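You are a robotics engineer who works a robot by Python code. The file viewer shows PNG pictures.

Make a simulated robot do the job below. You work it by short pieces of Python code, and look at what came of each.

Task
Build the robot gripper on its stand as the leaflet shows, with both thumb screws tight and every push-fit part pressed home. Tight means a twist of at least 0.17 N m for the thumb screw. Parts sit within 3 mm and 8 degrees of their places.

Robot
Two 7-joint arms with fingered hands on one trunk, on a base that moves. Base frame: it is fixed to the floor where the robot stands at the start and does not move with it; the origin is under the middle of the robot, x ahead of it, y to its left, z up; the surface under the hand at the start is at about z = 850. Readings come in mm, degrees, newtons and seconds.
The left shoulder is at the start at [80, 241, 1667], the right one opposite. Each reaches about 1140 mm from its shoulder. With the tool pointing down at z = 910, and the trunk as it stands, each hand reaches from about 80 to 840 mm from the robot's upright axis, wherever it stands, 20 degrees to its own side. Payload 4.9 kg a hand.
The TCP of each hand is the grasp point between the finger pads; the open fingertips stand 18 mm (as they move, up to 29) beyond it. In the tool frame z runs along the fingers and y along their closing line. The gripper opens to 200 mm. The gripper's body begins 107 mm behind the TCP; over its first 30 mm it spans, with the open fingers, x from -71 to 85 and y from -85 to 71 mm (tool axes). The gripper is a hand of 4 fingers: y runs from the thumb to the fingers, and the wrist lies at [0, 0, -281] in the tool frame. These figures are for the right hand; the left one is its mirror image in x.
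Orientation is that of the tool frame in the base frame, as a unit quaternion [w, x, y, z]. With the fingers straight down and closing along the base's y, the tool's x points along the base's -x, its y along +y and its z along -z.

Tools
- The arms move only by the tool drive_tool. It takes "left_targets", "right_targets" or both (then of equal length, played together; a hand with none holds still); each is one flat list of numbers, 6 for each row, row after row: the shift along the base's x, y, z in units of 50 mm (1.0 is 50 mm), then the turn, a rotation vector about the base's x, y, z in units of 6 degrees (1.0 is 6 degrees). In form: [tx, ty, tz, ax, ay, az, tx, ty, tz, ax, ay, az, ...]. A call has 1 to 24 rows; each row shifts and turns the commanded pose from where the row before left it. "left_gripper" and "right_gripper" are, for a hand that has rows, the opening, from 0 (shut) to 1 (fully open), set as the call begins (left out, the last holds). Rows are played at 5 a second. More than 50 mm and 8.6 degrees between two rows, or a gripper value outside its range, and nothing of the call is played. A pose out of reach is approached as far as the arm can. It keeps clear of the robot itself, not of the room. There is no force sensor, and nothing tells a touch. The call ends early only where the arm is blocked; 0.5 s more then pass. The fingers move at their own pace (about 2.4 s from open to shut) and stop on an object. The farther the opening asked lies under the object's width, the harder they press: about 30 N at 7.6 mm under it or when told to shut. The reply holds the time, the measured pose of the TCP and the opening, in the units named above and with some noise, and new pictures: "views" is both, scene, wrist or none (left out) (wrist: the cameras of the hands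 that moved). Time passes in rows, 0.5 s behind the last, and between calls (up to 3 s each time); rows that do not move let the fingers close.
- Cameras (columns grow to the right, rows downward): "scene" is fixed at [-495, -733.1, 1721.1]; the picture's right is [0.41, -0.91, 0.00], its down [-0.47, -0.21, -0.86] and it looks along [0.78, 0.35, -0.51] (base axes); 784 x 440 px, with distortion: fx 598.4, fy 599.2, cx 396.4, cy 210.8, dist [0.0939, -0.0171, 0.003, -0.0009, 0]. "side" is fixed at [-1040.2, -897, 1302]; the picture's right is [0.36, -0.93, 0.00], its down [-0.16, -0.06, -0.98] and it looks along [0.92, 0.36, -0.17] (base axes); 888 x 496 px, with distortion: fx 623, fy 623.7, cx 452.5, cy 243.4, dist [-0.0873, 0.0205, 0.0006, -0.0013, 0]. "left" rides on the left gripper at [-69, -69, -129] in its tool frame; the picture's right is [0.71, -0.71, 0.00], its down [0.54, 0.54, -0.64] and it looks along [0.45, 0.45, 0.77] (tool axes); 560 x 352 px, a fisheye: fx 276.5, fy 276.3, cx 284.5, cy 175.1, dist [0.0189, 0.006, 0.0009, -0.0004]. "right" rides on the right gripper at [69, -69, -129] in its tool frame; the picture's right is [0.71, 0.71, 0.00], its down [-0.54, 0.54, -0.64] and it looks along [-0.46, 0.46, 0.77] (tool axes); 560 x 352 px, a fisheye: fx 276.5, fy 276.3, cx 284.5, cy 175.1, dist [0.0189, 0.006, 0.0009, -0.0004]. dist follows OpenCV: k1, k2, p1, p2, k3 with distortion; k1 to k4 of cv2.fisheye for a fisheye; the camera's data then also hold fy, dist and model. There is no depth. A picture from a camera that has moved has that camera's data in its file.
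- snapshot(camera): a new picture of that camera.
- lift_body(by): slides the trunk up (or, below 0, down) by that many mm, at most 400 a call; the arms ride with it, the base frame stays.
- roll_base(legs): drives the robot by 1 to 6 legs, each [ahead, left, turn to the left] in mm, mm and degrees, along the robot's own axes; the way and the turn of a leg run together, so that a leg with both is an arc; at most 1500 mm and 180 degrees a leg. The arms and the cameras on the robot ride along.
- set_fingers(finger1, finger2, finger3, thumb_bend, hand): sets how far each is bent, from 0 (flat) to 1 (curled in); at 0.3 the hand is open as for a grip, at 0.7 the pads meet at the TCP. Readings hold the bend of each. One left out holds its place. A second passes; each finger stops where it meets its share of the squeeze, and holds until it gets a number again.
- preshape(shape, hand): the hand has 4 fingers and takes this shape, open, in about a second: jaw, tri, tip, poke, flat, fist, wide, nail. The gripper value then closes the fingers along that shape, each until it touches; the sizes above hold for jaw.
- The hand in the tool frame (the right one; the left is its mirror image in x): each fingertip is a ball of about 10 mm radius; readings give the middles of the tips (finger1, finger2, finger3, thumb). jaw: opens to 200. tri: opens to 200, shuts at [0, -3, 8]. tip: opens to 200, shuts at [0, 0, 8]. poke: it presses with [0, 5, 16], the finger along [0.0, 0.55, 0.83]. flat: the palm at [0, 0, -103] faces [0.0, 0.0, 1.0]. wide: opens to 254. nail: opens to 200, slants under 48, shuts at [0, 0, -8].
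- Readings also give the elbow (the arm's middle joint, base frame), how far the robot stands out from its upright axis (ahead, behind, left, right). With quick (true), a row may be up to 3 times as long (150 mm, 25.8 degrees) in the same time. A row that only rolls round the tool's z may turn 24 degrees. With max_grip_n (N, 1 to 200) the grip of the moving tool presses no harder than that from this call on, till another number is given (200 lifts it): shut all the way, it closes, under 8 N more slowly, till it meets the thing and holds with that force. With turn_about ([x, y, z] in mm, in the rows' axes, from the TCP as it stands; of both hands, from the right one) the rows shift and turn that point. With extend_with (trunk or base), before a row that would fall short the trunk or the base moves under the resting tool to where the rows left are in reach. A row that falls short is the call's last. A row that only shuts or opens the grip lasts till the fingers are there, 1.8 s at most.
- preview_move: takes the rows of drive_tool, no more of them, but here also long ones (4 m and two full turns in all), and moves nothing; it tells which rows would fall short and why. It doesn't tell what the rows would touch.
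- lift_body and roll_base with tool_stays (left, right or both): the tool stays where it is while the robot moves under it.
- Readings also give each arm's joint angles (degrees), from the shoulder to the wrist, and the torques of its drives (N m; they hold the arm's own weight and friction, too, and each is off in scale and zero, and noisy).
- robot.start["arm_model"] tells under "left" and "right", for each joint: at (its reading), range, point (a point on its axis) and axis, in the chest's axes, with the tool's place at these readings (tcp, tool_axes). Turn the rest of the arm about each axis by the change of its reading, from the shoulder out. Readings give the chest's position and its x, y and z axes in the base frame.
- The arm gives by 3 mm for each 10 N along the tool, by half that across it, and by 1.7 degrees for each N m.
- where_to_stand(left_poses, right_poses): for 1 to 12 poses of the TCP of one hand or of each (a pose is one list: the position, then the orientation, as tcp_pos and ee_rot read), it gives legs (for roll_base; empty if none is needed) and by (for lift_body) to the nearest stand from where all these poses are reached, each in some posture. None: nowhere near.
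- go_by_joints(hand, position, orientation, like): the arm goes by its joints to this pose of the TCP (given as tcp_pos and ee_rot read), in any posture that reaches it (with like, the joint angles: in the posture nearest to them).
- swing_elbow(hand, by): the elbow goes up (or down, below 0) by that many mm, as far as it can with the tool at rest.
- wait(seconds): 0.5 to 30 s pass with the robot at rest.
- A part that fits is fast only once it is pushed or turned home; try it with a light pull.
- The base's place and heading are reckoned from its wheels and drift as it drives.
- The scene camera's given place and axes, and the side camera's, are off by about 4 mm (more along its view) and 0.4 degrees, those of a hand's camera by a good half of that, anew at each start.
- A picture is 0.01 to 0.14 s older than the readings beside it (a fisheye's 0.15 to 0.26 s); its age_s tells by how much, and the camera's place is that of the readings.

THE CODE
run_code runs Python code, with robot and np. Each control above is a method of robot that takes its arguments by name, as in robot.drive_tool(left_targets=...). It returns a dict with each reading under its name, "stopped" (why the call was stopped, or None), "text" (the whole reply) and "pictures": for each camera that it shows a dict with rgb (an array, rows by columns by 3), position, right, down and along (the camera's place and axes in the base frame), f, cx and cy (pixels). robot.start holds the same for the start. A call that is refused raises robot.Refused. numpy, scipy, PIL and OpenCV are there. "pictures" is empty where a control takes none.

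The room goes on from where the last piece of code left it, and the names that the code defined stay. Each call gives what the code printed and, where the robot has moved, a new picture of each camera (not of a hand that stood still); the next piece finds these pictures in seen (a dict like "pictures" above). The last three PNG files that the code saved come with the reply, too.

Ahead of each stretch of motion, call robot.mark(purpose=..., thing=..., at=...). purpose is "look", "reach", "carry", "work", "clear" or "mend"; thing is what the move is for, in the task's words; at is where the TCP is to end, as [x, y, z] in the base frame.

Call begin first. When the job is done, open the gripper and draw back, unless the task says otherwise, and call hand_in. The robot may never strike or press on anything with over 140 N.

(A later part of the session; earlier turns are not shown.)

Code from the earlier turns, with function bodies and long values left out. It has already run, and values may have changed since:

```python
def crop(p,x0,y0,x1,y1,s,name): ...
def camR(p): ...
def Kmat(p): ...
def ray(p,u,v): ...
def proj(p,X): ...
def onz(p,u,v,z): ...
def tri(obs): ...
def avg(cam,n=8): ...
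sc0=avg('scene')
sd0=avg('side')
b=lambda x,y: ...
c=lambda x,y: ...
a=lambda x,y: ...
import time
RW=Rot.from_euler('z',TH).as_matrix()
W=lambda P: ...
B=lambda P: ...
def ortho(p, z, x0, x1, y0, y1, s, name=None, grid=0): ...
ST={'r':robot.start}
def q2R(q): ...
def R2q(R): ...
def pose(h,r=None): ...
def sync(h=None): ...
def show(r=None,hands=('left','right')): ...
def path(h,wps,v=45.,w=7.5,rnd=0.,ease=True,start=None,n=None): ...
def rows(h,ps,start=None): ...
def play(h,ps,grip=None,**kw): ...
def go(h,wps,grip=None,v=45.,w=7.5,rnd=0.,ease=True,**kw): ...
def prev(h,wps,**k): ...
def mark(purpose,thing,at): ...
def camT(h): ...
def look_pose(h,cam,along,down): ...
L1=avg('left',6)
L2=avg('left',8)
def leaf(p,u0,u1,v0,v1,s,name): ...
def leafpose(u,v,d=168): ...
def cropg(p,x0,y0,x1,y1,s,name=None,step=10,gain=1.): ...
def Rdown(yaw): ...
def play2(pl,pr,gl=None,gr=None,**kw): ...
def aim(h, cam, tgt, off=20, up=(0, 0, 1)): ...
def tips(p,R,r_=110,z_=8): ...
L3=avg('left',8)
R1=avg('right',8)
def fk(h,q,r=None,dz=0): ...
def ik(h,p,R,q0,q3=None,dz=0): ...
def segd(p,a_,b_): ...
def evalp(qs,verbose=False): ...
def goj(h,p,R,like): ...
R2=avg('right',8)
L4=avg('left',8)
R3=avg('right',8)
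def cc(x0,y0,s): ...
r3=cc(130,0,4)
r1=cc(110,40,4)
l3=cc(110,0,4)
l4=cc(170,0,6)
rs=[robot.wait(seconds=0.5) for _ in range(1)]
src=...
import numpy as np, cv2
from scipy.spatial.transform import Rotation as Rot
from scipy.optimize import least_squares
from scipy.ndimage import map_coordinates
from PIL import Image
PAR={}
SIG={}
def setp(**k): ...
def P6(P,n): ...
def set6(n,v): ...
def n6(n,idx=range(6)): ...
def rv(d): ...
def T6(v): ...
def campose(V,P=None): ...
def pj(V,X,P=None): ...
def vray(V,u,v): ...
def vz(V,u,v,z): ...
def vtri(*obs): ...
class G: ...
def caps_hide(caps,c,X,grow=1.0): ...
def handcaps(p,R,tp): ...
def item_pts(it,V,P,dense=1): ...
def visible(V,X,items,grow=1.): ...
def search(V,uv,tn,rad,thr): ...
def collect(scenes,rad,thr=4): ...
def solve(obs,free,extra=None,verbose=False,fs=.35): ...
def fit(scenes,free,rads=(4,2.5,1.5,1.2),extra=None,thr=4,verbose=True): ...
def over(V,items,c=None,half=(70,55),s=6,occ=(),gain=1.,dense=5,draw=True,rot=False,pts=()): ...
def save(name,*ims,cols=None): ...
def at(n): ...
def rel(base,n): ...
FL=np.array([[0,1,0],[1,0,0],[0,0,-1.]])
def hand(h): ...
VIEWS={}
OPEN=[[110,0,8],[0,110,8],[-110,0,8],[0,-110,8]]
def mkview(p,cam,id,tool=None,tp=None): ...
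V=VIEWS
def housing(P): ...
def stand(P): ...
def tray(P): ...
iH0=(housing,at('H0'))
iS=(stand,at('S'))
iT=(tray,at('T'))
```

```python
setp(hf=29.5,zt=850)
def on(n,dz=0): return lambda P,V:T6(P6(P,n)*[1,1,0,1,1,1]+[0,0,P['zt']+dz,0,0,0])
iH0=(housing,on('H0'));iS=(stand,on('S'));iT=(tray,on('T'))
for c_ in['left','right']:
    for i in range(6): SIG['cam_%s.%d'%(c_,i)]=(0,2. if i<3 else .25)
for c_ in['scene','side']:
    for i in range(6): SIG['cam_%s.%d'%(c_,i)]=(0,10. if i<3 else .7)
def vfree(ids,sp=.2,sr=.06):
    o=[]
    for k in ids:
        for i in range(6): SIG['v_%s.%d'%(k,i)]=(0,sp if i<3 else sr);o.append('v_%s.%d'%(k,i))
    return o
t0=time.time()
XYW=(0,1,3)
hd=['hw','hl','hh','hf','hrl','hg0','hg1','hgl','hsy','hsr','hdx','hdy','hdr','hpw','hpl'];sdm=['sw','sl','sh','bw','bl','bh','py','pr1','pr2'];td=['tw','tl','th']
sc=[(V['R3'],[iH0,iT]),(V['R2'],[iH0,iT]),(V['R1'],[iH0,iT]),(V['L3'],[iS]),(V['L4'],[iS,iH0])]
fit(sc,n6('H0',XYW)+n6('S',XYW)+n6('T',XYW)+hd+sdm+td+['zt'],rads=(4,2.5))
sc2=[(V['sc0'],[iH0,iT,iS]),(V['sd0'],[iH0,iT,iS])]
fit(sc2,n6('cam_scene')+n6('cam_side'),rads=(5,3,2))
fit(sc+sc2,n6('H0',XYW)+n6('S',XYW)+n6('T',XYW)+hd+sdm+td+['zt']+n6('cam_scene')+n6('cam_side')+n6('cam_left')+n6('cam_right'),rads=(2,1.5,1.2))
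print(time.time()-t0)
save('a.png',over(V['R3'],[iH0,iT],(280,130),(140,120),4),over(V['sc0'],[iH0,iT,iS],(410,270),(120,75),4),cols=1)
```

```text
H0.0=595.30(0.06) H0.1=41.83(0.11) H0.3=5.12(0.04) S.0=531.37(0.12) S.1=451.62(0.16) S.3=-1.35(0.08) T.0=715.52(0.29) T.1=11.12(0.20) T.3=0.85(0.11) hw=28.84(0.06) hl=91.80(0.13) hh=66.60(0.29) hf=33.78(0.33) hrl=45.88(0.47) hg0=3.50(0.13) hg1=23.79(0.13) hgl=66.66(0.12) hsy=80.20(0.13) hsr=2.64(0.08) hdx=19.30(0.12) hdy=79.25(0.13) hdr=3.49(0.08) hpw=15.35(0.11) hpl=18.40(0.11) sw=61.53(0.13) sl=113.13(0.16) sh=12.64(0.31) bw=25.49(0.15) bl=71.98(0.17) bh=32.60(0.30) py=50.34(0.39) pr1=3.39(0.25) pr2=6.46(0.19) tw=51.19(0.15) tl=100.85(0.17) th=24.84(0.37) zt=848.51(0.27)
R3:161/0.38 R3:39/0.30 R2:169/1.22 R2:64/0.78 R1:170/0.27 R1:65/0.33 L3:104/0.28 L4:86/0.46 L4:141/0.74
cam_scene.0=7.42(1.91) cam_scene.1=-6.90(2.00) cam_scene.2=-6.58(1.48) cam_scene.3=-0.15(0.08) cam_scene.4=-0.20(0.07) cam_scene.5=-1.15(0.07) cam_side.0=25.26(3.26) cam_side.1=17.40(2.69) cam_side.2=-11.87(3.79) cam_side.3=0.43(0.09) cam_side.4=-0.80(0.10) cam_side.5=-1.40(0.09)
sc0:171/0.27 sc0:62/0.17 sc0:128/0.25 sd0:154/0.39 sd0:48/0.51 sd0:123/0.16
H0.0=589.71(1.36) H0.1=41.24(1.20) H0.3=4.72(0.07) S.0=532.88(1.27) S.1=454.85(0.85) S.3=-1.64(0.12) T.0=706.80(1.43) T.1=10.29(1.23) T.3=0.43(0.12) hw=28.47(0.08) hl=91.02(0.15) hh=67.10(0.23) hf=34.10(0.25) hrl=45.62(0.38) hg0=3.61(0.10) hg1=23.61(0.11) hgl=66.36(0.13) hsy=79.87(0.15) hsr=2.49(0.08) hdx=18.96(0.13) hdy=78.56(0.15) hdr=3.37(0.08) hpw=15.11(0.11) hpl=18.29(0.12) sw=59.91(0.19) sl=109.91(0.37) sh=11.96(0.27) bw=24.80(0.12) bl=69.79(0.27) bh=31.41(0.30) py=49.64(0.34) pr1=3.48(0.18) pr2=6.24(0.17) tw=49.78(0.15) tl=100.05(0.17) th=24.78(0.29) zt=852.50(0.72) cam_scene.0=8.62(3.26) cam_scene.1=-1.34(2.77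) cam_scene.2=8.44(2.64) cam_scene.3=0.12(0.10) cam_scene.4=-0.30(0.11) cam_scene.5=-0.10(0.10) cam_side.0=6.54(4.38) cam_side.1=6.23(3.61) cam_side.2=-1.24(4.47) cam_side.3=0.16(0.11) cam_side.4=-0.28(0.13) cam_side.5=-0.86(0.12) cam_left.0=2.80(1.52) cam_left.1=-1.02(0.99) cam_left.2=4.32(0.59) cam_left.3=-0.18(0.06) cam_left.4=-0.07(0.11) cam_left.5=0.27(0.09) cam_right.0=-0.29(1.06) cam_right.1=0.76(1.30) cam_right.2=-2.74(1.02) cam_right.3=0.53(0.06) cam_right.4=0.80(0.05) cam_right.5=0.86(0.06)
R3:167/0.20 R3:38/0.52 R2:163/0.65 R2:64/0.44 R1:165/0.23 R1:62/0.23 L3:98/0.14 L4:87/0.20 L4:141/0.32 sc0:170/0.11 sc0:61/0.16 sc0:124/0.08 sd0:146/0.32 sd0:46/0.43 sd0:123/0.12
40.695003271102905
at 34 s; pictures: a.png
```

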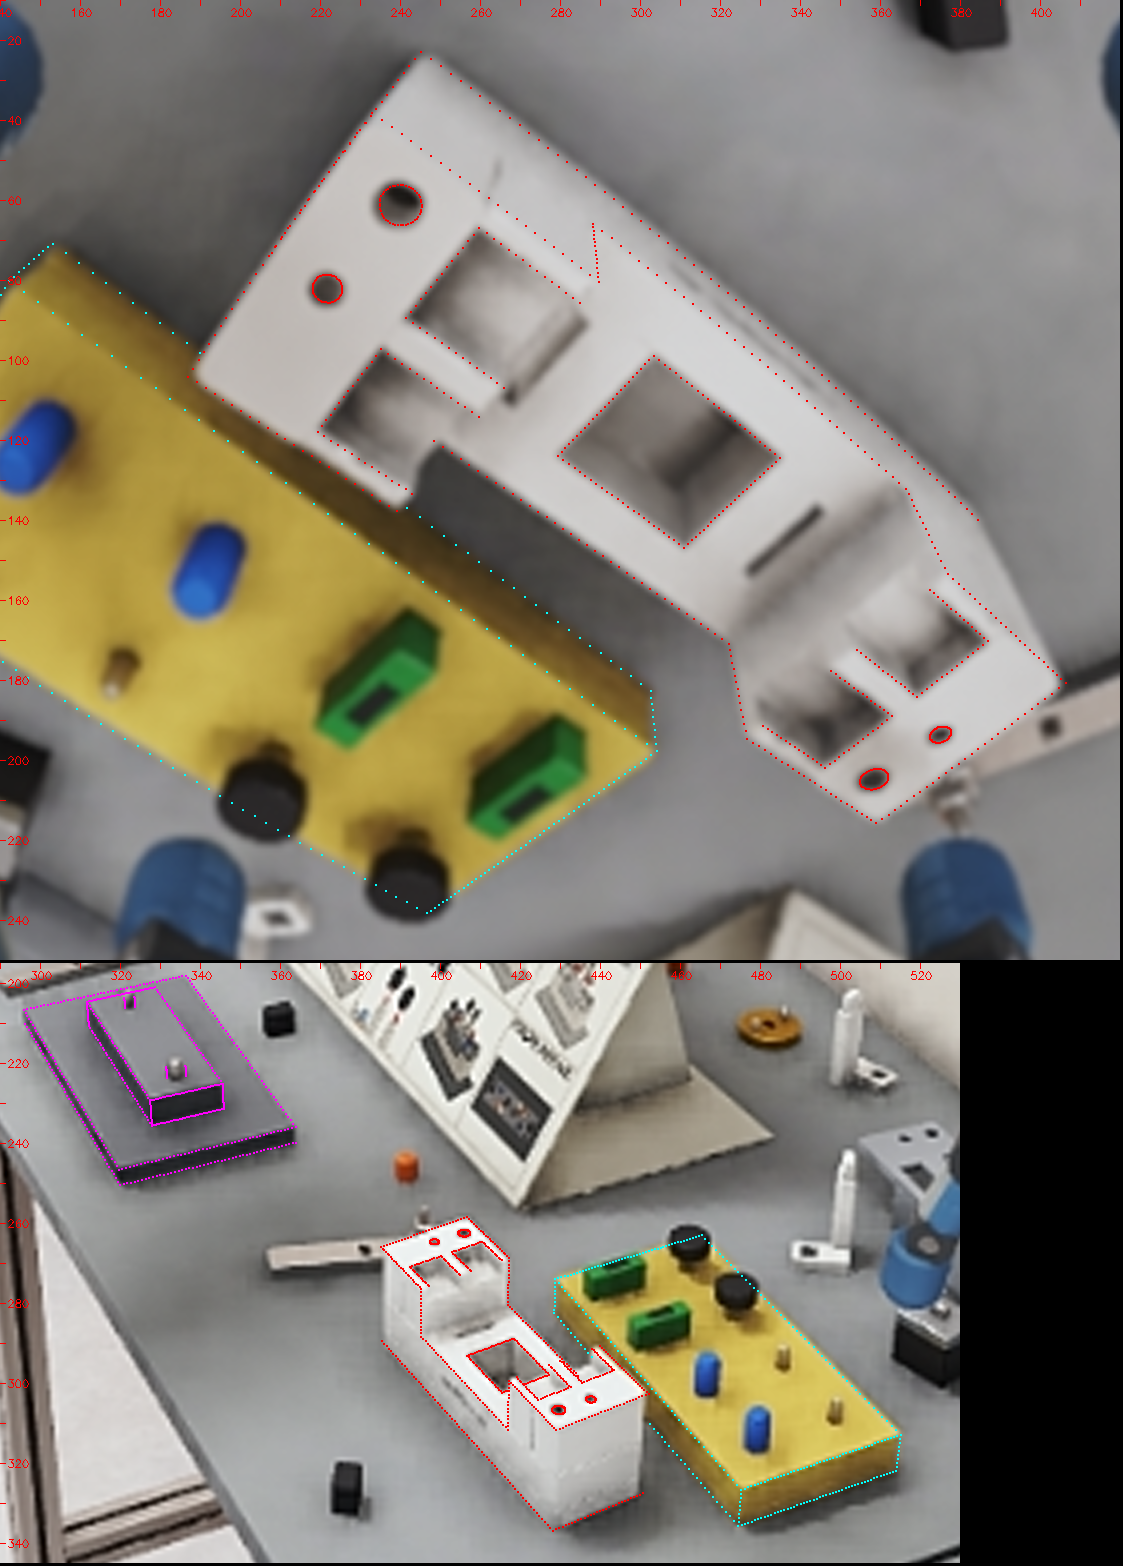

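```python
R3b=avg('right',6);L4b=avg('left',6)
def shift(p,q,x0,y0,x1,y1):
    A_=cv2.cvtColor(p['rgb'],7)[y0:y1,x0:x1].astype(np.float32);B_=cv2.cvtColor(q['rgb'],7)[y0:y1,x0:x1].astype(np.float32)
    M=np.eye(2,3,dtype=np.float32);_,M=cv2.findTransformECC(A_,B_,M,cv2.MOTION_TRANSLATION,(3,100,1e-5),None,3);return [round(float(x),2) for x in M[:,2]]
print(shift(R3,R3b,160,20,400,210),shift(L4,L4b,200,2,400,70),R3['position'],R3b['position'],R3['along'].tolist(),R3b['along'].tolist(),R3['age_s'],R3b['age_s'])
print(shift(R3,R3b,100,0,150,50),shift(R1,R3b,100,0,150,50),shift(R2,R3b,165,222,205,280),shift(R1,R3b,165,222,205,280))
keep=dict(PAR)
for k in ['R1','R2','R3']:
    fit([(V[k],[iH0,iT])],vfree([k],3,1),rads=(2,1.2))
PAR.clear();PAR.update(keep)
save('a.png',over(V['R2'],[iH0,iT],(280,130),(130,100),4))
```

```text
[-0.04, -0.07] [0.63, 0.87] [ 368.  -379.4 1089.4] [ 368.2 -379.5 1089.4] [0.6417, 0.05320000000000001, -0.7651000000000001] [0.6417, 0.053200000000000004, -0.7651] 0.186 0.16
[-0.03, 0.04] [-0.41, 0.53] [-0.62, 0.03] [-0.92, 0.14]
v_R1.0=-1.63(0.52) v_R1.1=0.55(0.41) v_R1.2=-1.02(0.52) v_R1.3=-0.01(0.09) v_R1.4=-0.34(0.09) v_R1.5=-0.11(0.05)
R1:164/0.17 R1:61/0.17
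v_R2.0=-2.04(0.44) v_R2.1=1.72(0.46) v_R2.2=0.70(0.48) v_R2.3=-0.18(0.09) v_R2.4=-0.13(0.09) v_R2.5=-0.15(0.05)
R2:167/0.19 R2:64/0.27
v_R3.0=-0.85(0.24) v_R3.1=0.91(0.33) v_R3.2=0.48(0.34) v_R3.3=-0.29(0.09) v_R3.4=-0.21(0.07) v_R3.5=-0.09(0.05)
R3:163/0.18 R3:40/0.24
at 34 s; pictures: a.png
```

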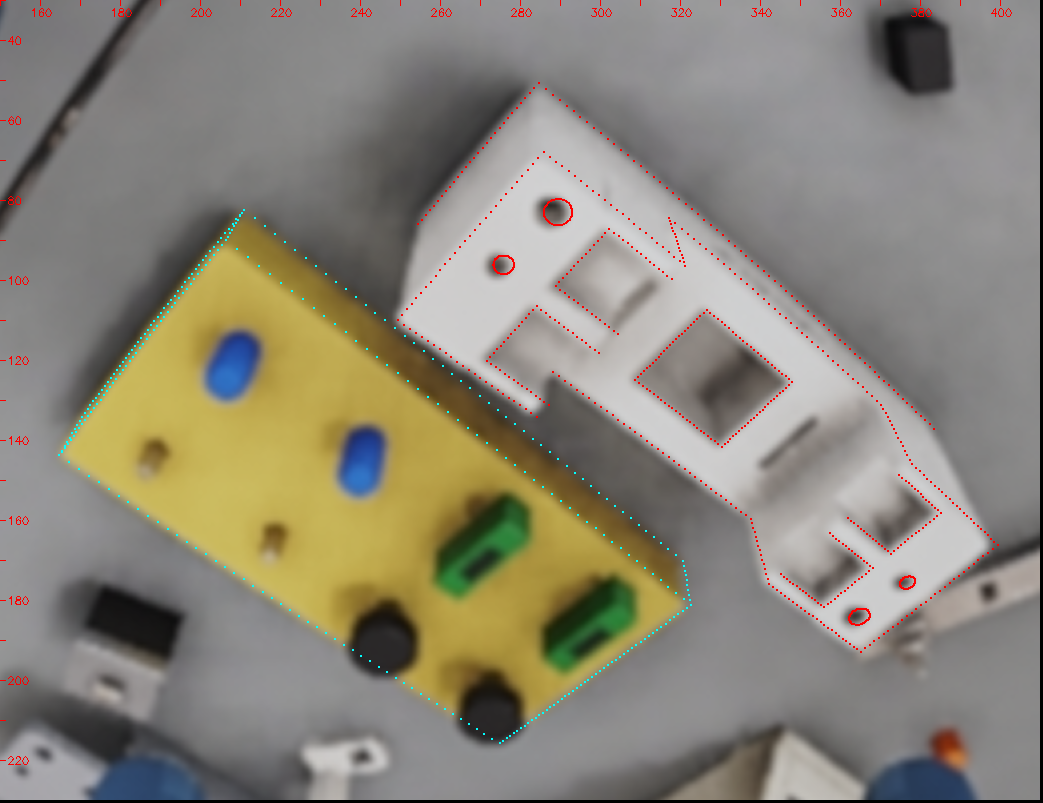

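```python
ST['r']=rs[0]
def settle(t=.5): ST['r']=robot.wait(seconds=t);return ST['r']
CT={h:camT(h) for h in['left','right']}
def shot(cam,id,n=6):
    p=avg(cam,n);r=ST['r']
    tool={h:pose(h) for h in['left','right']}
    if cam in tool:
        Rc=Rot.from_matrix(RW.T@camR(p)).as_matrix();R=Rc@CT[cam][1].T;tool[cam]=(W(p['position'])-R@CT[cam][0],R)
    return mkview(p,cam,id,tool,{h:r[h+'_fingertips'] for h in tool})
shot('right','R3b');shot('left','L4b');shot('scene','sc1');shot('side','sd1')
for h in['left','right']:
    v_=V['R3b' if h=='right' else 'L4b'];print(h,CT[h][0].tolist(),v_['tool'][h][0]-pose(h)[0],np.degrees(Rot.from_matrix(v_['tool'][h][1]@pose(h)[1].T).as_rotvec()).round(2).tolist())
for c_ in['left','right']: set6('cam_'+c_,[0]*6)
setp(zt=850);set6('H0',[595,42,0,5.1,0,0]);set6('T',[714,11,0,.8,0,0]);set6('S',[531.4,452,0,-1.4,0,0])
SIG['zt']=(850,2)
sc=[(V['R3b'],[iH0,iT]),(V['R2'],[iH0,iT]),(V['R1'],[iH0,iT]),(V['L3'],[iS]),(V['L4b'],[iS,iH0,iT])]
vf=vfree(['R1','R2','L3'],1.5,.25)
fit(sc,n6('H0',XYW)+n6('S',XYW)+n6('T',XYW)+['zt']+vf,rads=(4,2.5),verbose=False)
sc2=[(V['sc0'],[iH0,iT,iS]),(V['sd0'],[iH0,iT,iS])]
fit(sc2,n6('cam_scene')+n6('cam_side'),rads=(5,3,2),verbose=False)
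fit(sc+sc2,n6('H0',XYW)+n6('S',XYW)+n6('T',XYW)+hd+sdm+td+['zt']+n6('cam_scene')+n6('cam_side')+n6('cam_left')+n6('cam_right')+vf,rads=(2,1.5,1.2))
```

```text
left [-68.63992612014786, -68.03992612014777, -130.1738798522402] [-2.   0.4 -1. ] [-0.19, -0.05, -0.03]
right [68.70853225733873, -69.8457338713307, -127.06612866935676] [-1.  -0.7  1.5] [0.0, 0.18, 0.07]
H0.0=590.06(1.51) H0.1=41.94(1.51) H0.3=5.03(0.13) S.0=531.93(1.40) S.1=455.86(1.35) S.3=-1.50(0.15) T.0=708.72(1.67) T.1=12.11(1.60) T.3=0.85(0.16) hw=28.50(0.11) hl=90.78(0.29) hh=67.63(0.26) hf=34.87(0.24) hrl=45.42(0.34) hg0=3.57(0.09) hg1=23.47(0.13) hgl=66.02(0.22) hsy=79.46(0.26) hsr=2.42(0.07) hdx=19.02(0.12) hdy=78.24(0.27) hdr=3.39(0.07) hpw=15.14(0.10) hpl=18.22(0.11) sw=60.17(0.21) sl=110.16(0.40) sh=12.01(0.29) bw=24.93(0.13) bl=69.96(0.29) bh=31.51(0.32) py=49.91(0.36) pr1=3.61(0.18) pr2=6.16(0.17) tw=50.24(0.18) tl=100.33(0.31) th=24.99(0.24) zt=851.61(0.98) cam_scene.0=6.76(3.52) cam_scene.1=-2.85(2.83) cam_scene.2=4.68(4.16) cam_scene.3=0.08(0.10) cam_scene.4=-0.26(0.13) cam_scene.5=-0.39(0.11) cam_side.0=9.05(4.79) cam_side.1=7.98(3.59) cam_side.2=-6.32(5.69) cam_side.3=0.21(0.11) cam_side.4=-0.38(0.14) cam_side.5=-1.04(0.11) cam_left.0=2.41(1.64) cam_left.1=-1.54(1.17) cam_left.2=1.99(1.34) cam_left.3=-0.18(0.05) cam_left.4=-0.08(0.12) cam_left.5=0.18(0.10) cam_right.0=2.55(1.53) cam_right.1=1.06(1.39) cam_right.2=-2.22(1.34) cam_right.3=0.46(0.10) cam_right.4=0.25(0.12) cam_right.5=0.24(0.11) v_R1.0=-0.40(0.58) v_R1.1=-0.18(0.59) v_R1.2=0.49(0.59) v_R1.3=0.17(0.10) v_R1.4=-0.07(0.09) v_R1.5=0.03(0.07) v_R2.0=-1.49(0.46) v_R2.1=1.15(0.49) v_R2.2=0.84(0.48) v_R2.3=0.07(0.10) v_R2.4=0.05(0.09) v_R2.5=-0.02(0.06) v_L3.0=-0.08(0.79) v_L3.1=-0.52(1.05) v_L3.2=-1.36(1.15) v_L3.3=0.08(0.15) v_L3.4=-0.05(0.16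) v_L3.5=0.08(0.15)
R3b:161/0.17 R3b:38/0.08 R2:167/0.14 R2:64/0.20 R1:162/0.15 R1:61/0.11 L3:98/0.14 L4b:88/0.24 L4b:138/0.44 L4b:51/0.28 sc0:171/0.10 sc0:61/0.14 sc0:126/0.08 sd0:145/0.37 sd0:46/0.47 sd0:123/0.13
at 34 s; pictures: none, as the robot has not moved
```

```python
np.set_printoptions(precision=2)
RD={'L1':[565.4,398.3,1111.2],'L2':[675.9,411.8,1032.3],'L3':[506.5,493.8,956.7],'L4':[466.,640.4,989.3],'L4b':pose('left')[0],'R1':[600,-121.2,1039.8],'R2':[584.6,-40.2,1040.3],'R3':[595.5,16.3,960.8],'R3b':pose('right')[0]}
for k,t_ in RD.items():
    v_=V[k];R=v_['tool'][v_['cam']][1];print(k,R.T@(v_['p']-t_),'world dev',v_['p']-t_-R@np.array([69 if v_['cam']=='right' else -69,-69,-129]))
for h in['left','right']:
    print(CT[h][1].round(4).tolist())
print(seen['right']['position'] if 'right' in seen else None, seen.keys())
```

```text
L1 [ -70.37  -68.56 -130.01] world dev [-0.98 -1.28  0.72]
L2 [ -69.43  -69.91 -129.98] world dev [-1.24  0.31  0.6 ]
L3 [ -70.62  -69.44 -132.91] world dev [-1.77  1.19  3.7 ]
L4 [ -70.81  -67.69 -130.83] world dev [-2.7   1.01  0.33]
L4b [ -70.81  -67.71 -130.84] world dev [-2.69  1.03  0.32]
R1 [  68.6   -67.88 -126.92] world dev [ 0.4   1.12 -2.09]
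R2 [  66.96  -70.19 -128.25] world dev [ 2.03 -1.19 -0.76]
R3 [  69.66  -70.52 -128.57] world dev [-0.67 -1.51 -0.44]
R3b [  69.71  -70.53 -128.57] world dev [-0.71 -1.53 -0.44]
[[0.7072, 0.5428, 0.4531], [-0.707, 0.5425, 0.4538], [0.0005, -0.6412, 0.7673]]
[[0.7073, -0.5393, -0.457], [0.7069, 0.5423, 0.4541], [0.0029, -0.6442, 0.7649]]
[ 368.2 -379.5 1089.4] dict_keys(['scene', 'right', 'left', 'side'])
at 34 s; pictures: none, as the robot has not moved
```

```python
src2=r'''
class GP(G):
    # finger pads as superellipsoid caps; C centres, D radial directions (tool frame)
    def __init__(s,C,D,a,b,c,p): G.__init__(s);s.C,s.D,s.abc,s.p=C,D,np.array([a,b,c]),p
    def samples(s,c,dense=1):
        X=[];T=[];q=s.p/(s.p-1)
        for C,D in zip(s.C,s.D):
            A=np.array([D,np.cross([0,0,1],D),[0,0,1.]]).T;v=C-c;L=np.linalg.norm(v);v=v/L
            e1=np.array([0,0,1.])-v*v[2];e1/=np.linalg.norm(e1);e2=np.cross(v,e1)
            t=np.radians(np.linspace(-85,85,13*dense))[:,None];k=11.5/L
            n=(e1*np.cos(t)+e2*np.sin(t))*np.sqrt(1-k*k)-k*v;m=(n@A)*s.abc
            x=s.abc*np.sign(m)*np.abs(m)**(q-1)/((np.abs(m)**q).sum(1,keepdims=True))**((q-1)/q)
            X.append(C+x@A.T);T.append(-e1*np.sin(t)+e2*np.cos(t))
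        return np.vstack(X),np.vstack(T)
def pads(h,tp,which=(0,1,2,3),key=None):
    tp=np.array(tp,float);sx=1 if h=='right' else -1;D=np.array([[sx,0,0],[0,1,0],[-sx,0,0],[0,-1,0.]])
    def f(P):
        C=[tp[i]+np.array([0,0,10-P['pc']])+D[i]*P.get('%s.%d'%(key,i),0) for i in which]
        return GP(C,D[list(which)],P['pa'],P['pb'],P['pc'],P['pp'])
    return (f,lambda P,V:V['tool'][h])
'''
open('vis2.py','w').write(src2);exec(src2)
# clean tool poses: nominal mount
CT={'left':(np.array([-69.,-69,-129]),Rot.from_matrix([[.70711,.5413,.4549],[-.70711,.5413,.4549],[0,-.6433,.7656]]).as_matrix()),
    'right':(np.array([69.,-69,-129]),Rot.from_matrix([[.70711,-.5413,-.4549],[.70711,.5413,.4549],[0,-.6433,.7656]]).as_matrix())}
for k,v_ in V.items():
    h=v_['cam']
    if h in CT: R=v_['R']@CT[h][1].T;v_['tool'][h]=(v_['p']-R@CT[h][0],R)
setp(pa=10.5,pb=12,pc=11,pp=2.3)
for k in['R1','R2','L3']: set6('v_'+k,[0]*6)
for c_ in['left','right']: set6('cam_'+c_,[0]*6)
def nocap(v_): w_=dict(v_);w_['caps']=[];return w_
TP={h:ST['r'][h+'_fingertips'] for h in CT}
scp=[(nocap(V[k]),[pads(V[k]['cam'],TP[V[k]['cam']],key='f'+V[k]['cam'])]) for k in['L1','L2','L3','L4b','R1','R2','R3b']]
fr=n6('fleft',range(4))+n6('fright',range(4))
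for n in fr: SIG[n]=(0,.4)
SIG['pp']=(2.3,.5)
fit(scp,n6('cam_left')+n6('cam_right')+['pa','pb','pc','pp']+fr,rads=(5,3,2,1.5))
ims=[]
for s_ in(scp[0],scp[5]):
    for c_ in[(122,35),(442,35),(186,240),(380,240)]: ims.append(over(*s_,c_,(35,35),4.5))
save('a.png',*ims,cols=4)
```

```text
cam_left.0=0.52(0.38) cam_left.1=0.83(0.31) cam_left.2=7.27(0.36) cam_left.3=0.38(0.08) cam_left.4=0.20(0.13) cam_left.5=0.13(0.06) cam_right.0=1.00(0.41) cam_right.1=2.48(0.32) cam_right.2=5.39(0.37) cam_right.3=0.83(0.08) cam_right.4=0.01(0.14) cam_right.5=0.01(0.06) pa=12.18(0.08) pb=12.05(0.09) pc=12.42(0.54) pp=2.05(0.03) fleft.0=0.07(0.22) fleft.1=0.15(0.30) fleft.2=-0.03(0.30) fleft.3=0.17(0.22) fright.0=1.55(0.22) fright.1=-0.66(0.30) fright.2=0.02(0.30) fright.3=-0.48(0.23)
L1:52/0.18 L2:49/0.21 L3:48/0.24 L4b:47/0.15 R1:52/0.19 R2:52/0.21 R3b:52/0.19
at 34 s; pictures: a.png
```

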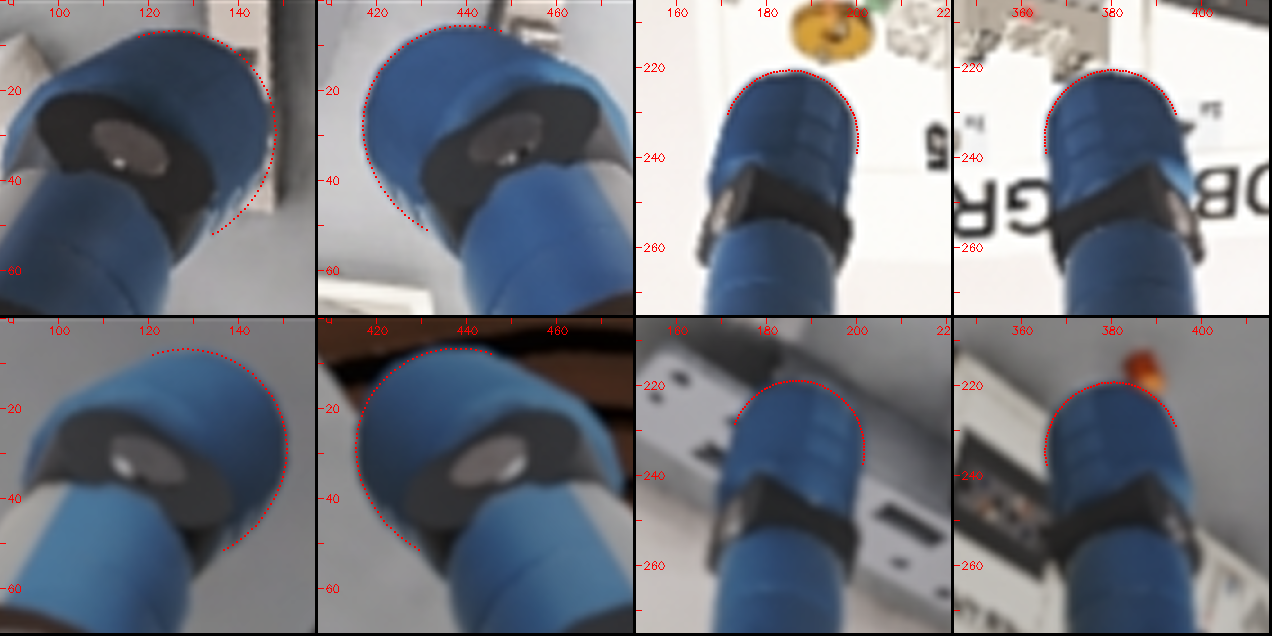

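```python
src3=r'''
def pads(h,tp,which=(0,1,2,3),key=None):
    tp=np.array(tp,float);sx=1 if h=='right' else -1;D=np.array([[sx,0,0],[0,1,0],[-sx,0,0],[0,-1,0.]])
    def f(P):
        C=[tp[i]+np.array([0,0,P['pdz']])+D[i]*(P['pdr']+P.get('%s.%d'%(key,i),0)) for i in which]
        return GP(C,D[list(which)],P['pa'],P['pb'],P['pc'],P['pp'])
    return (f,lambda P,V:V['tool'][h])
'''
open('vis2.py','a').write(src3);exec(src3)
setp(pdr=2,pdz=-3,pc=12,pp=2.05)
for c_ in['left','right']: set6('cam_'+c_,[0]*6)
SIG['pdr']=(2,.7);SIG['pdz']=(-2,3)
scp=[(nocap(V[k]),[pads(V[k]['cam'],OPEN if V[k]['cam']=='right' else np.array(OPEN)*[-1,1,1],key='f'+V[k]['cam'])]) for k in['L1','L3','L4b','R1','R3b']]
for n in fr: SIG[n]=(0,.3);PAR[n]=0
pf=['pa','pb','pc','pp','pdr','pdz']
fit(scp,n6('cam_left')+n6('cam_right')+pf+fr,rads=(5,3,2,1.5))
```

```text
cam_left.0=1.11(0.34) cam_left.1=0.55(0.90) cam_left.2=2.72(1.09) cam_left.3=0.15(0.08) cam_left.4=0.14(0.11) cam_left.5=0.04(0.06) cam_right.0=0.99(0.37) cam_right.1=2.24(0.91) cam_right.2=0.23(1.10) cam_right.3=0.37(0.08) cam_right.4=0.01(0.12) cam_right.5=-0.05(0.06) pa=12.46(0.11) pb=12.38(0.12) pc=12.43(0.62) pp=1.99(0.03) pdr=2.52(0.63) pdz=-2.98(1.45) fleft.0=0.04(0.19) fleft.1=0.03(0.25) fleft.2=-0.02(0.25) fleft.3=0.03(0.18) fright.0=0.09(0.19) fright.1=-0.03(0.25) fright.2=0.00(0.25) fright.3=-0.05(0.19)
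L1:52/0.15 L3:52/0.23 L4b:52/0.14 R1:52/0.17 R3b:50/0.13
at 34 s; pictures: none, as the robot has not moved
```

```python
for n in fr: PAR[n]=0
ex=lambda P:np.array([P['pa']-10-P['pdr'],P['pdz']+P['pc']-10,P['pc']-P['pa'],P['pb']-P['pa']])/.15
fit(scp,n6('cam_left')+n6('cam_right')+pf,rads=(1.5,1.2),extra=ex)
setp(zt=850);set6('H0',[593,42,0,5.1,0,0]);set6('T',[712,11,0,.8,0,0]);set6('S',[531.4,454,0,-1.4,0,0])
sc=[(V['R3b'],[iH0,iT]),(V['R2'],[iH0,iT]),(V['R1'],[iH0,iT]),(V['L3'],[iS]),(V['L4b'],[iS,iT],[iH0])]
vf=vfree(['R1','R2','L3','R3b','L4b'],1.2,.15)
fit(sc,n6('H0',XYW)+n6('S',XYW)+n6('T',XYW)+['zt']+vf,rads=(4,2.5),verbose=False)
sc2=[(V['sc0'],[iH0,iT,iS]),(V['sd0'],[iT,iS],[iH0])]
fit(sc2,n6('cam_scene')+n6('cam_side'),rads=(4,2),verbose=False)
fit(sc+sc2,n6('H0',XYW)+n6('S',XYW)+n6('T',XYW)+hd+sdm+td+['zt']+n6('cam_scene')+n6('cam_side')+vf,rads=(2,1.2))
```

```text
cam_left.0=1.07(0.22) cam_left.1=0.12(0.24) cam_left.2=3.29(0.33) cam_left.3=0.13(0.05) cam_left.4=0.16(0.06) cam_left.5=0.05(0.04) cam_right.0=0.93(0.27) cam_right.1=1.80(0.26) cam_right.2=0.77(0.33) cam_right.3=0.35(0.06) cam_right.4=0.02(0.08) cam_right.5=-0.05(0.04) pa=12.44(0.09) pb=12.38(0.08) pc=12.45(0.17) pp=2.00(0.03) pdr=2.45(0.18) pdz=-2.46(0.23)
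L1:51/0.16 L3:52/0.24 L4b:51/0.14 R1:52/0.18 R3b:50/0.14
H0.0=593.17(0.68) H0.1=41.46(0.71) H0.3=5.18(0.08) S.0=534.11(0.70) S.1=453.71(0.82) S.3=-1.37(0.11) T.0=711.63(0.82) T.1=11.83(0.74) T.3=1.03(0.12) hw=28.40(0.10) hl=90.47(0.24) hh=67.06(0.34) hf=34.61(0.34) hrl=45.26(0.33) hg0=3.59(0.09) hg1=23.36(0.12) hgl=65.71(0.18) hsy=79.08(0.21) hsr=2.41(0.07) hdx=19.00(0.12) hdy=77.90(0.22) hdr=3.37(0.07) hpw=15.09(0.10) hpl=18.14(0.10) sw=60.17(0.16) sl=110.13(0.30) sh=12.16(0.29) bw=24.96(0.12) bl=69.92(0.23) bh=31.81(0.31) py=49.88(0.34) pr1=3.67(0.18) pr2=6.19(0.17) tw=50.18(0.15) tl=99.95(0.24) th=24.97(0.25) zt=851.18(0.72) cam_scene.0=11.27(2.93) cam_scene.1=-0.27(2.77) cam_scene.2=9.43(2.69) cam_scene.3=0.16(0.11) cam_scene.4=-0.34(0.12) cam_scene.5=-0.54(0.10) cam_side.0=12.35(6.06) cam_side.1=4.42(5.19) cam_side.2=-5.33(5.45) cam_side.3=0.08(0.16) cam_side.4=-0.39(0.19) cam_side.5=-0.96(0.14) v_R1.0=-0.49(0.72) v_R1.1=-0.03(0.78) v_R1.2=0.86(0.72) v_R1.3=0.22(0.09) v_R1.4=0.09(0.08) v_R1.5=0.03(0.08) v_R2.0=-1.65(0.68) v_R2.1=1.03(0.73) v_R2.2=0.81(0.67) v_R2.3=0.13(0.09) v_R2.4=0.20(0.08) v_R2.5=0.00(0.08) v_L3.0=1.71(0.78) v_L3.1=-1.02(0.89) v_L3.2=-1.08(0.79) v_L3.3=-0.03(0.11) v_L3.4=-0.12(0.12) v_L3.5=0.01(0.11) v_R3b.0=0.11(0.65) v_R3b.1=-0.39(0.69) v_R3b.2=0.40(0.60) v_R3b.3=0.04(0.09) v_R3b.4=0.20(0.08) v_R3b.5=0.00(0.08) v_L4b.0=0.59(0.87) v_L4b.1=0.89(1.01) v_L4b.2=-1.04(0.77) v_L4b.3=-0.19(0.06) v_L4b.4=-0.18(0.11) v_L4b.5=0.11(0.09)
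R3b:161/0.18 R3b:38/0.09 R2:168/0.15 R2:64/0.20 R1:165/0.17 R1:61/0.12 L3:101/0.15 L4b:88/0.28 L4b:51/0.29 sc0:171/0.10 sc0:61/0.14 sc0:126/0.10 sd0:47/0.38 sd0:123/0.14
at 34 s; pictures: none, as the robot has not moved
```

```python
mark('reach','housing',[593,41.7,887])
go('right',[([593,41.7,955],Rdown(50.2)),([593,41.7,935],)],grip=.535,rnd=.3)
settle();show(hands=['right']);print(ST['r']['right_fingertips'])
v_=shot('right','R4')
fit([(v_,[iH0,iT])],vfree(['R4'],1.2,.15),rads=(4,2,1.2))
def toolpos(v_,h=None):
    h=h or v_['cam'];d=P6(PAR,'v_'+v_['id']);p,R=v_['tool'][h];return v_['p']+d[:3]+rv(d[3:])@(p-v_['p']),rv(d[3:])@R
def yawof(R): return np.degrees(np.arctan2(R[1,1],R[0,1]))
p,R=toolpos(v_);print(p,yawof(R),R[:,2])
save('a.png',over(v_,[iH0,iT,pads('right',ST['r']['right_fingertips'])],(283,140),(200,140),3))
```

```text
t 36.8 stopped None
right pos [593.49  39.93 935.3 ] err [ 0.49 -1.77  0.3 ] roterr [-0.23  0.11  0.19] yaw 50.4 gap 107.4 q [ 24.3 -10.7 -18.5 105.3  -3.5 -95.2 -57.3] elb [ 178.91   88.9  1220.6 ]
[[62.2, 0.2, 8.7], [0.2, 62.4, 7.9], [-62.0, -0.1, 8.1], [-0.4, -62.4, 8.2]]
v_R4.0=-1.76(0.23) v_R4.1=0.19(0.32) v_R4.2=-0.12(0.19) v_R4.3=-0.12(0.07) v_R4.4=-0.01(0.07) v_R4.5=0.02(0.06)
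R4:119/0.26 R4:28/0.18
[592.69  39.49 934.42] 50.387160291732 [-0.   -0.01 -1.  ]
at 37 s; pictures: scene, right, side, a.png
```

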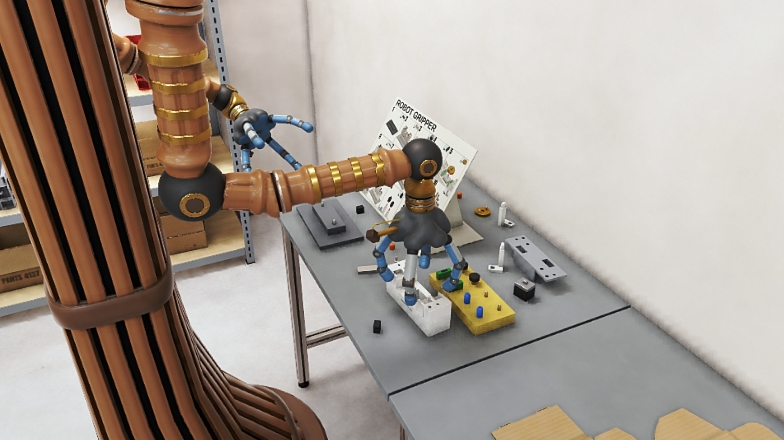

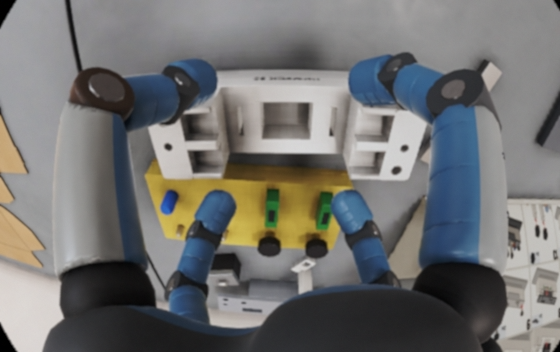

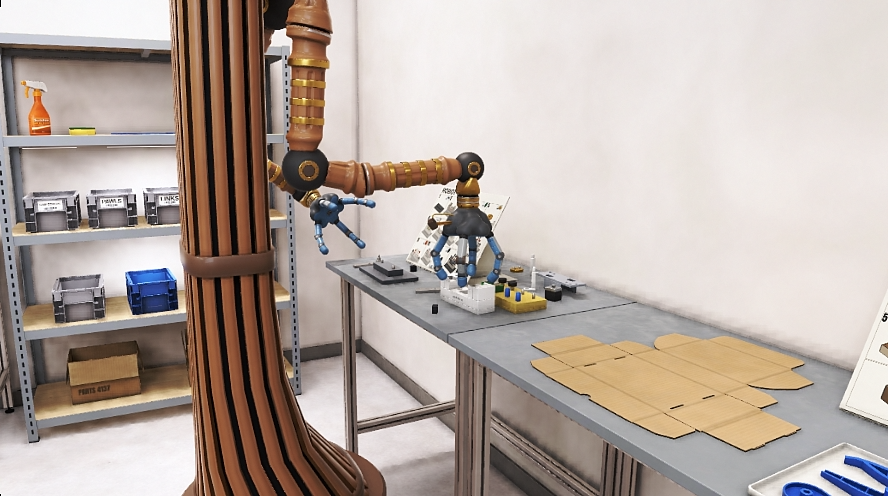

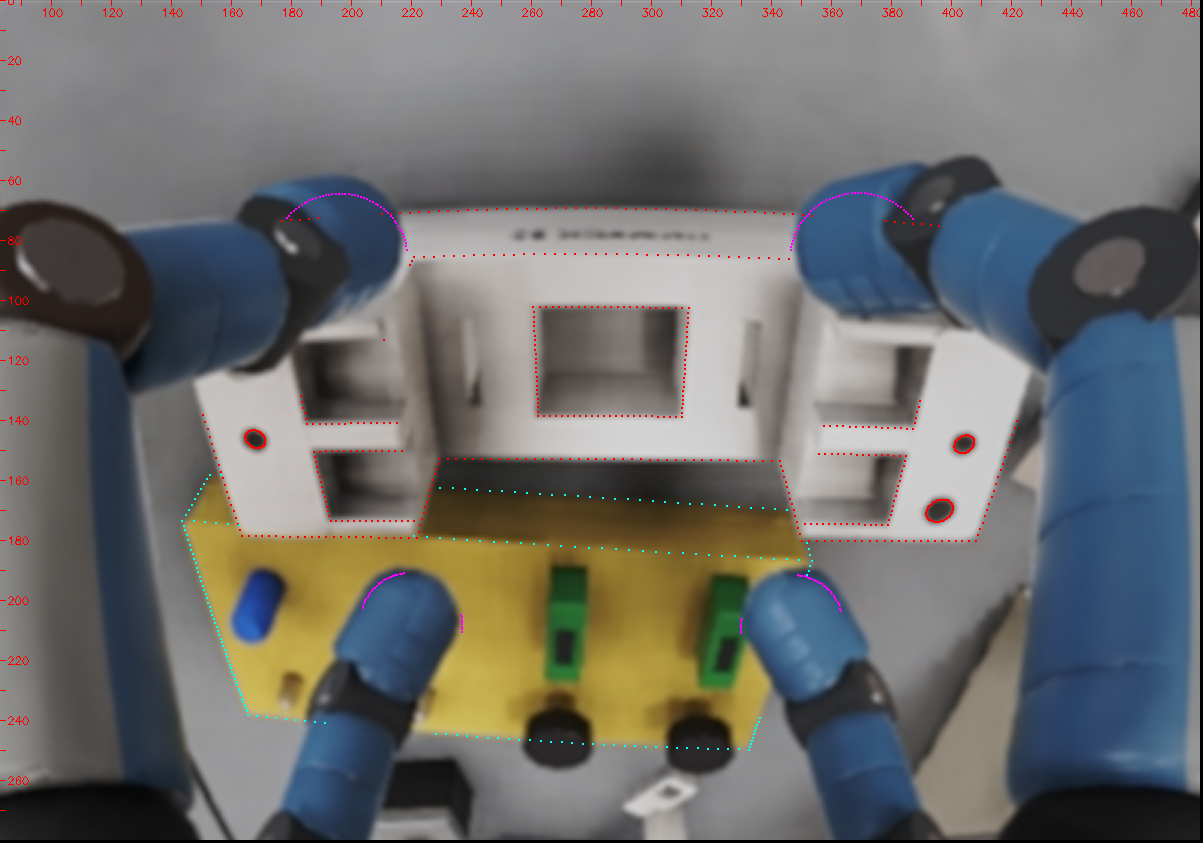

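```python
go('right',[([593.3,43,915],),([593.3,43,877],)],v=25)
r=go('right',[(None,)],grip=0);settle();show(hands=['right']);print(ST['r']['right_fingertips'],ST['r']['right_bend'])
v_=shot('right','R5');set6('H1',P6(PAR,'H0'));iH1=(housing,on('H1'))
fit([(v_,[iT,iH1])],vfree(['R5'],1.2,.15)+n6('H1',XYW),rads=(4,2,1.2));p,R=toolpos(v_);print(p,yawof(R),R[:,2])
save('a.png',over(v_,[iH1,iT,pads('right',ST['r']['right_fingertips'])],(283,130),(200,120),3))
```

```text
t 39.8 stopped None
right pos [592.87  43.46 876.8 ] err [-0.43  0.46 -0.2 ] roterr [-0.23  0.11  0.19] yaw 50.4 gap 76.4 q [ 23.8 -10.1 -18.1  96.6  -3.2 -87.1 -56.6] elb [ 183.55   85.87 1221.3 ]
[[41.0, -8.0, 5.3], [-5.4, 44.0, 6.0], [-45.7, 7.7, 6.1], [0.1, -43.2, 5.7]] [0.58, 0.57, 0.56, 0.55]
v_R5.0=-0.62(0.73) v_R5.1=-0.18(0.80) v_R5.2=0.65(0.53) v_R5.3=-0.02(0.14) v_R5.4=0.05(0.13) v_R5.5=-0.02(0.14) H1.0=593.65(0.42) H1.1=43.16(0.72) H1.3=5.34(0.44)
R5:7/0.21 R5:27/0.73
[591.69  42.36 875.76] 50.54345659743868 [-0.   -0.01 -1.  ]
at 40 s; pictures: scene, right, side, a.png
```

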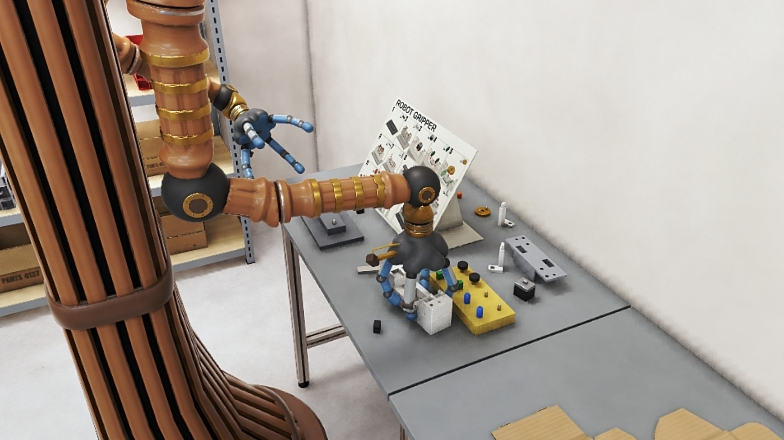

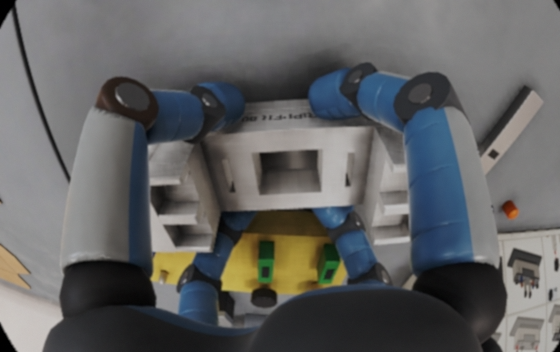

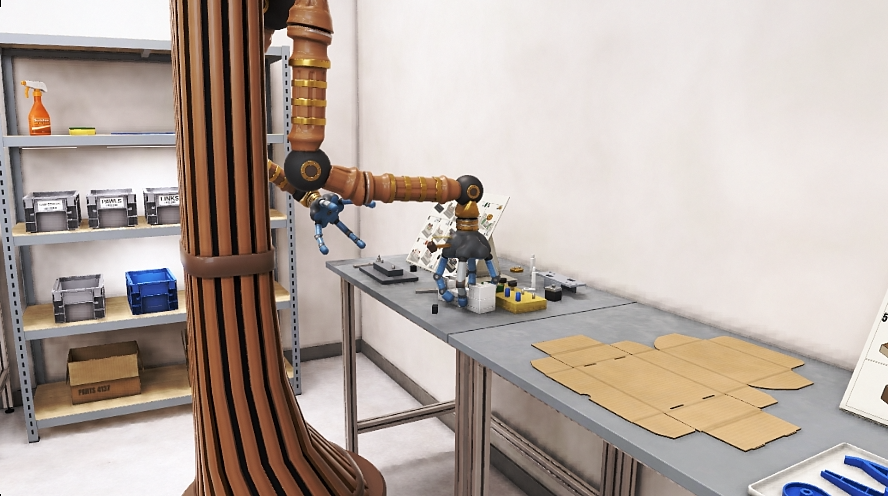

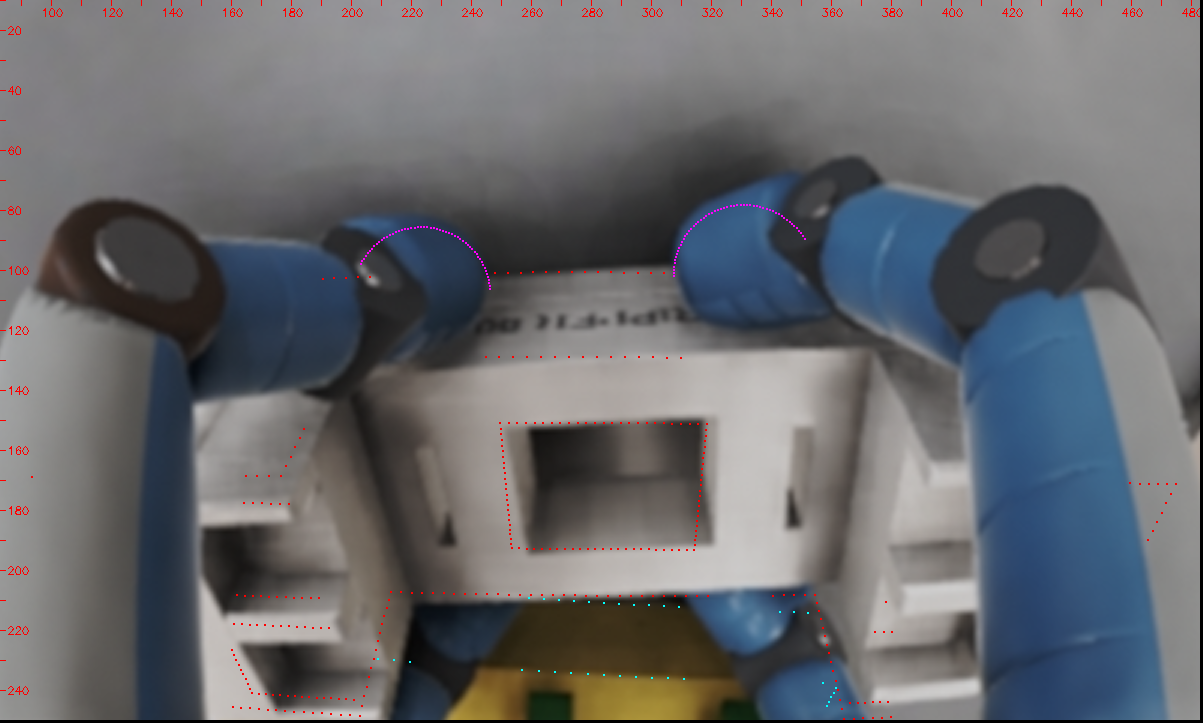

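```python
def ontool(v_,u,vv,axis,val):
    p,d=vray(v_,u,vv);t,R=toolpos(v_);p=(p-t)@R;d=d@R;return p+d*(val-p[axis])/d[axis]
for k,pts in [('R3b',[(93,83),(118,32),(474,83),(440,33)]),('R4',[(106,87),(182,80),(452,89),(395,65)])]:
    print(k,[ontool(V[k],*pts[0],0,13),ontool(V[k],*pts[1],0,11.5),ontool(V[k],*pts[2],1,-13),ontool(V[k],*pts[3],1,-11.5)])
set6('H1',[593.6,44,0,1.5,0,0])
for n in n6('H1'): SIG.pop(n,None)
v_=V['R5'];v_['caps']=[]
save('a.png',over(v_,[iH1],(283,150),(200,120),3))
```

```text
R3b [array([ 13.  , -91.98, -61.  ]), array([  11.5 , -106.1 ,  -23.26]), array([ 92.4 , -13.  , -61.93]), array([103.83, -11.5 , -20.24])]
R4 [array([ 13.  , -88.2 , -58.73]), array([ 11.5 , -70.98, -22.12]), array([ 86.26, -13.  , -57.78]), array([ 79.36, -11.5 , -18.13])]
at 40 s; pictures: a.png
```

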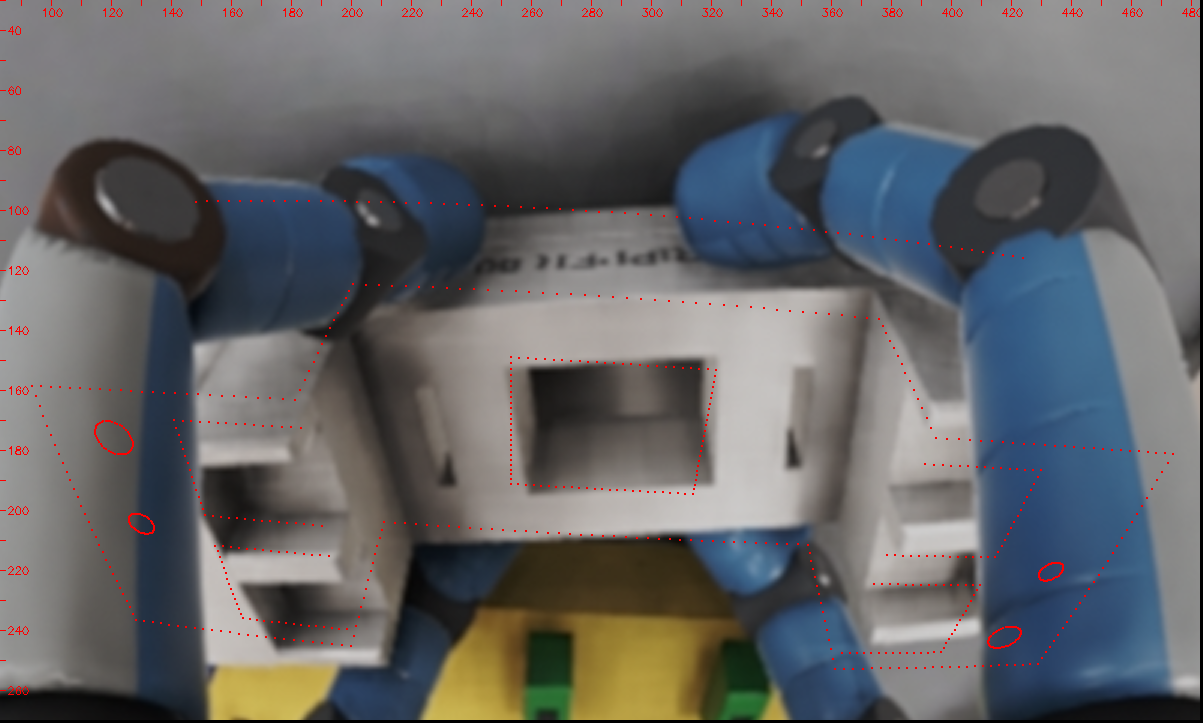

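```python
src4=r'''
def handcaps(p,R,tp,h='right'):
    out=[];sx=1 if h=='right' else -1;D=np.array([[sx,0,0],[0,1,0],[-sx,0,0],[0,-1,0.]])
    for t,d in zip(np.array(tp,float),D):
        e=np.cross([0,0,1],d);r=t@d;lat=t@e
        dr=np.interp(r,[10,43,62,110,146],[16,15,13,-5,-16]);j=np.array([r+dr,t[2]-np.sqrt(29.**2-dr*dr)])
        b=np.array([55.,-112]);v=j-b;L=min(np.linalg.norm(v),104.4);u=v/np.linalg.norm(v)
        a=(63.5**2-41**2+L*L)/(2*L);m=b+u*a+np.array([u[1],-u[0]])*np.sqrt(max(63.5**2-a*a,0))
        f=lambda q:p+R@(d*q[0]+e*lat*(q[1]+112)/120+np.array([0,0,q[1]]))
        out+=[(f(b),f(m),14.),(f(m),f(j),12.),(f(j),f([r+2.4,t[2]-2.4]),12.4)]
    return out
'''
open('vis2.py','a').write(src4);exec(src4)
def mkview(p,cam,id,tool=None,tp=None):
    v_={k:p[k] for k in ['rgb','f','fy','cx','cy','dist','model']};v_.update(cam=cam,id=id,p=W(p['position']),R=Rot.from_matrix(RW.T@camR(p)).as_matrix(),caps=[],tool=tool or {},tp=tp)
    for h,(pp,R) in v_['tool'].items(): v_['caps']+=handcaps(pp,R,tp[h],h)
    set6('v_'+id,[0]*6);VIEWS[id]=v_;return v_
v_=shot('right','R5');s5=shot('scene','sc5')
set6('H1',[593.6,43,0,9,0,0])
fit([(v_,[iH1,iT])],vfree(['R5'],1.,.15)+n6('H1'),rads=(5,3,2,1.2))
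def inhand(v_,it,name,h='right'):
    t,R=it[1](PAR,v_);p,Rt=toolpos(v_,h) if v_['cam']==h else v_['tool'][h];Rh=Rt@FL;a_=(t-p)@Rh;Rr=Rh.T@R
    yw=np.degrees(np.arctan2(Rr[1,0]-Rr[0,1],Rr[0,0]+Rr[1,1]));tl=np.degrees(Rot.from_matrix(Rr@rv([0,0,-yw])).as_rotvec())
    set6(name,[*a_,yw,tl[0],tl[1]]);print(name,P6(PAR,name))
inhand(v_,iH1,'gH')
save('a.png',over(v_,[iH1,iT],(283,170),(150,100),3))
prev('right',[([593,43,990],),([534,454,1030],Rdown(40))])
```

```text
v_R5.0=-0.36(0.57) v_R5.1=-0.57(0.71) v_R5.2=0.47(0.31) v_R5.3=-0.02(0.14) v_R5.4=0.06(0.13) v_R5.5=-0.06(0.13) H1.0=593.79(0.34) H1.1=44.65(0.63) H1.2=-0.00(30.00) H1.3=9.55(0.36) H1.4=-0.28(0.33) H1.5=-0.31(0.20)
R5:67/0.25 R5:7/0.24
gH [  3.47   0.31 -24.36 -40.95  -0.44  -0.38]
every row is in reach
right fingertips at the last pose, as now bent (base frame): [[692.0, 46.0, 1025.0], [744.0, 0.0, 1024.0], [708.0, -40.0, 1024.0], [657.0, 5.0, 1024.0]]
at 40 s; pictures: scene, side, a.png
```

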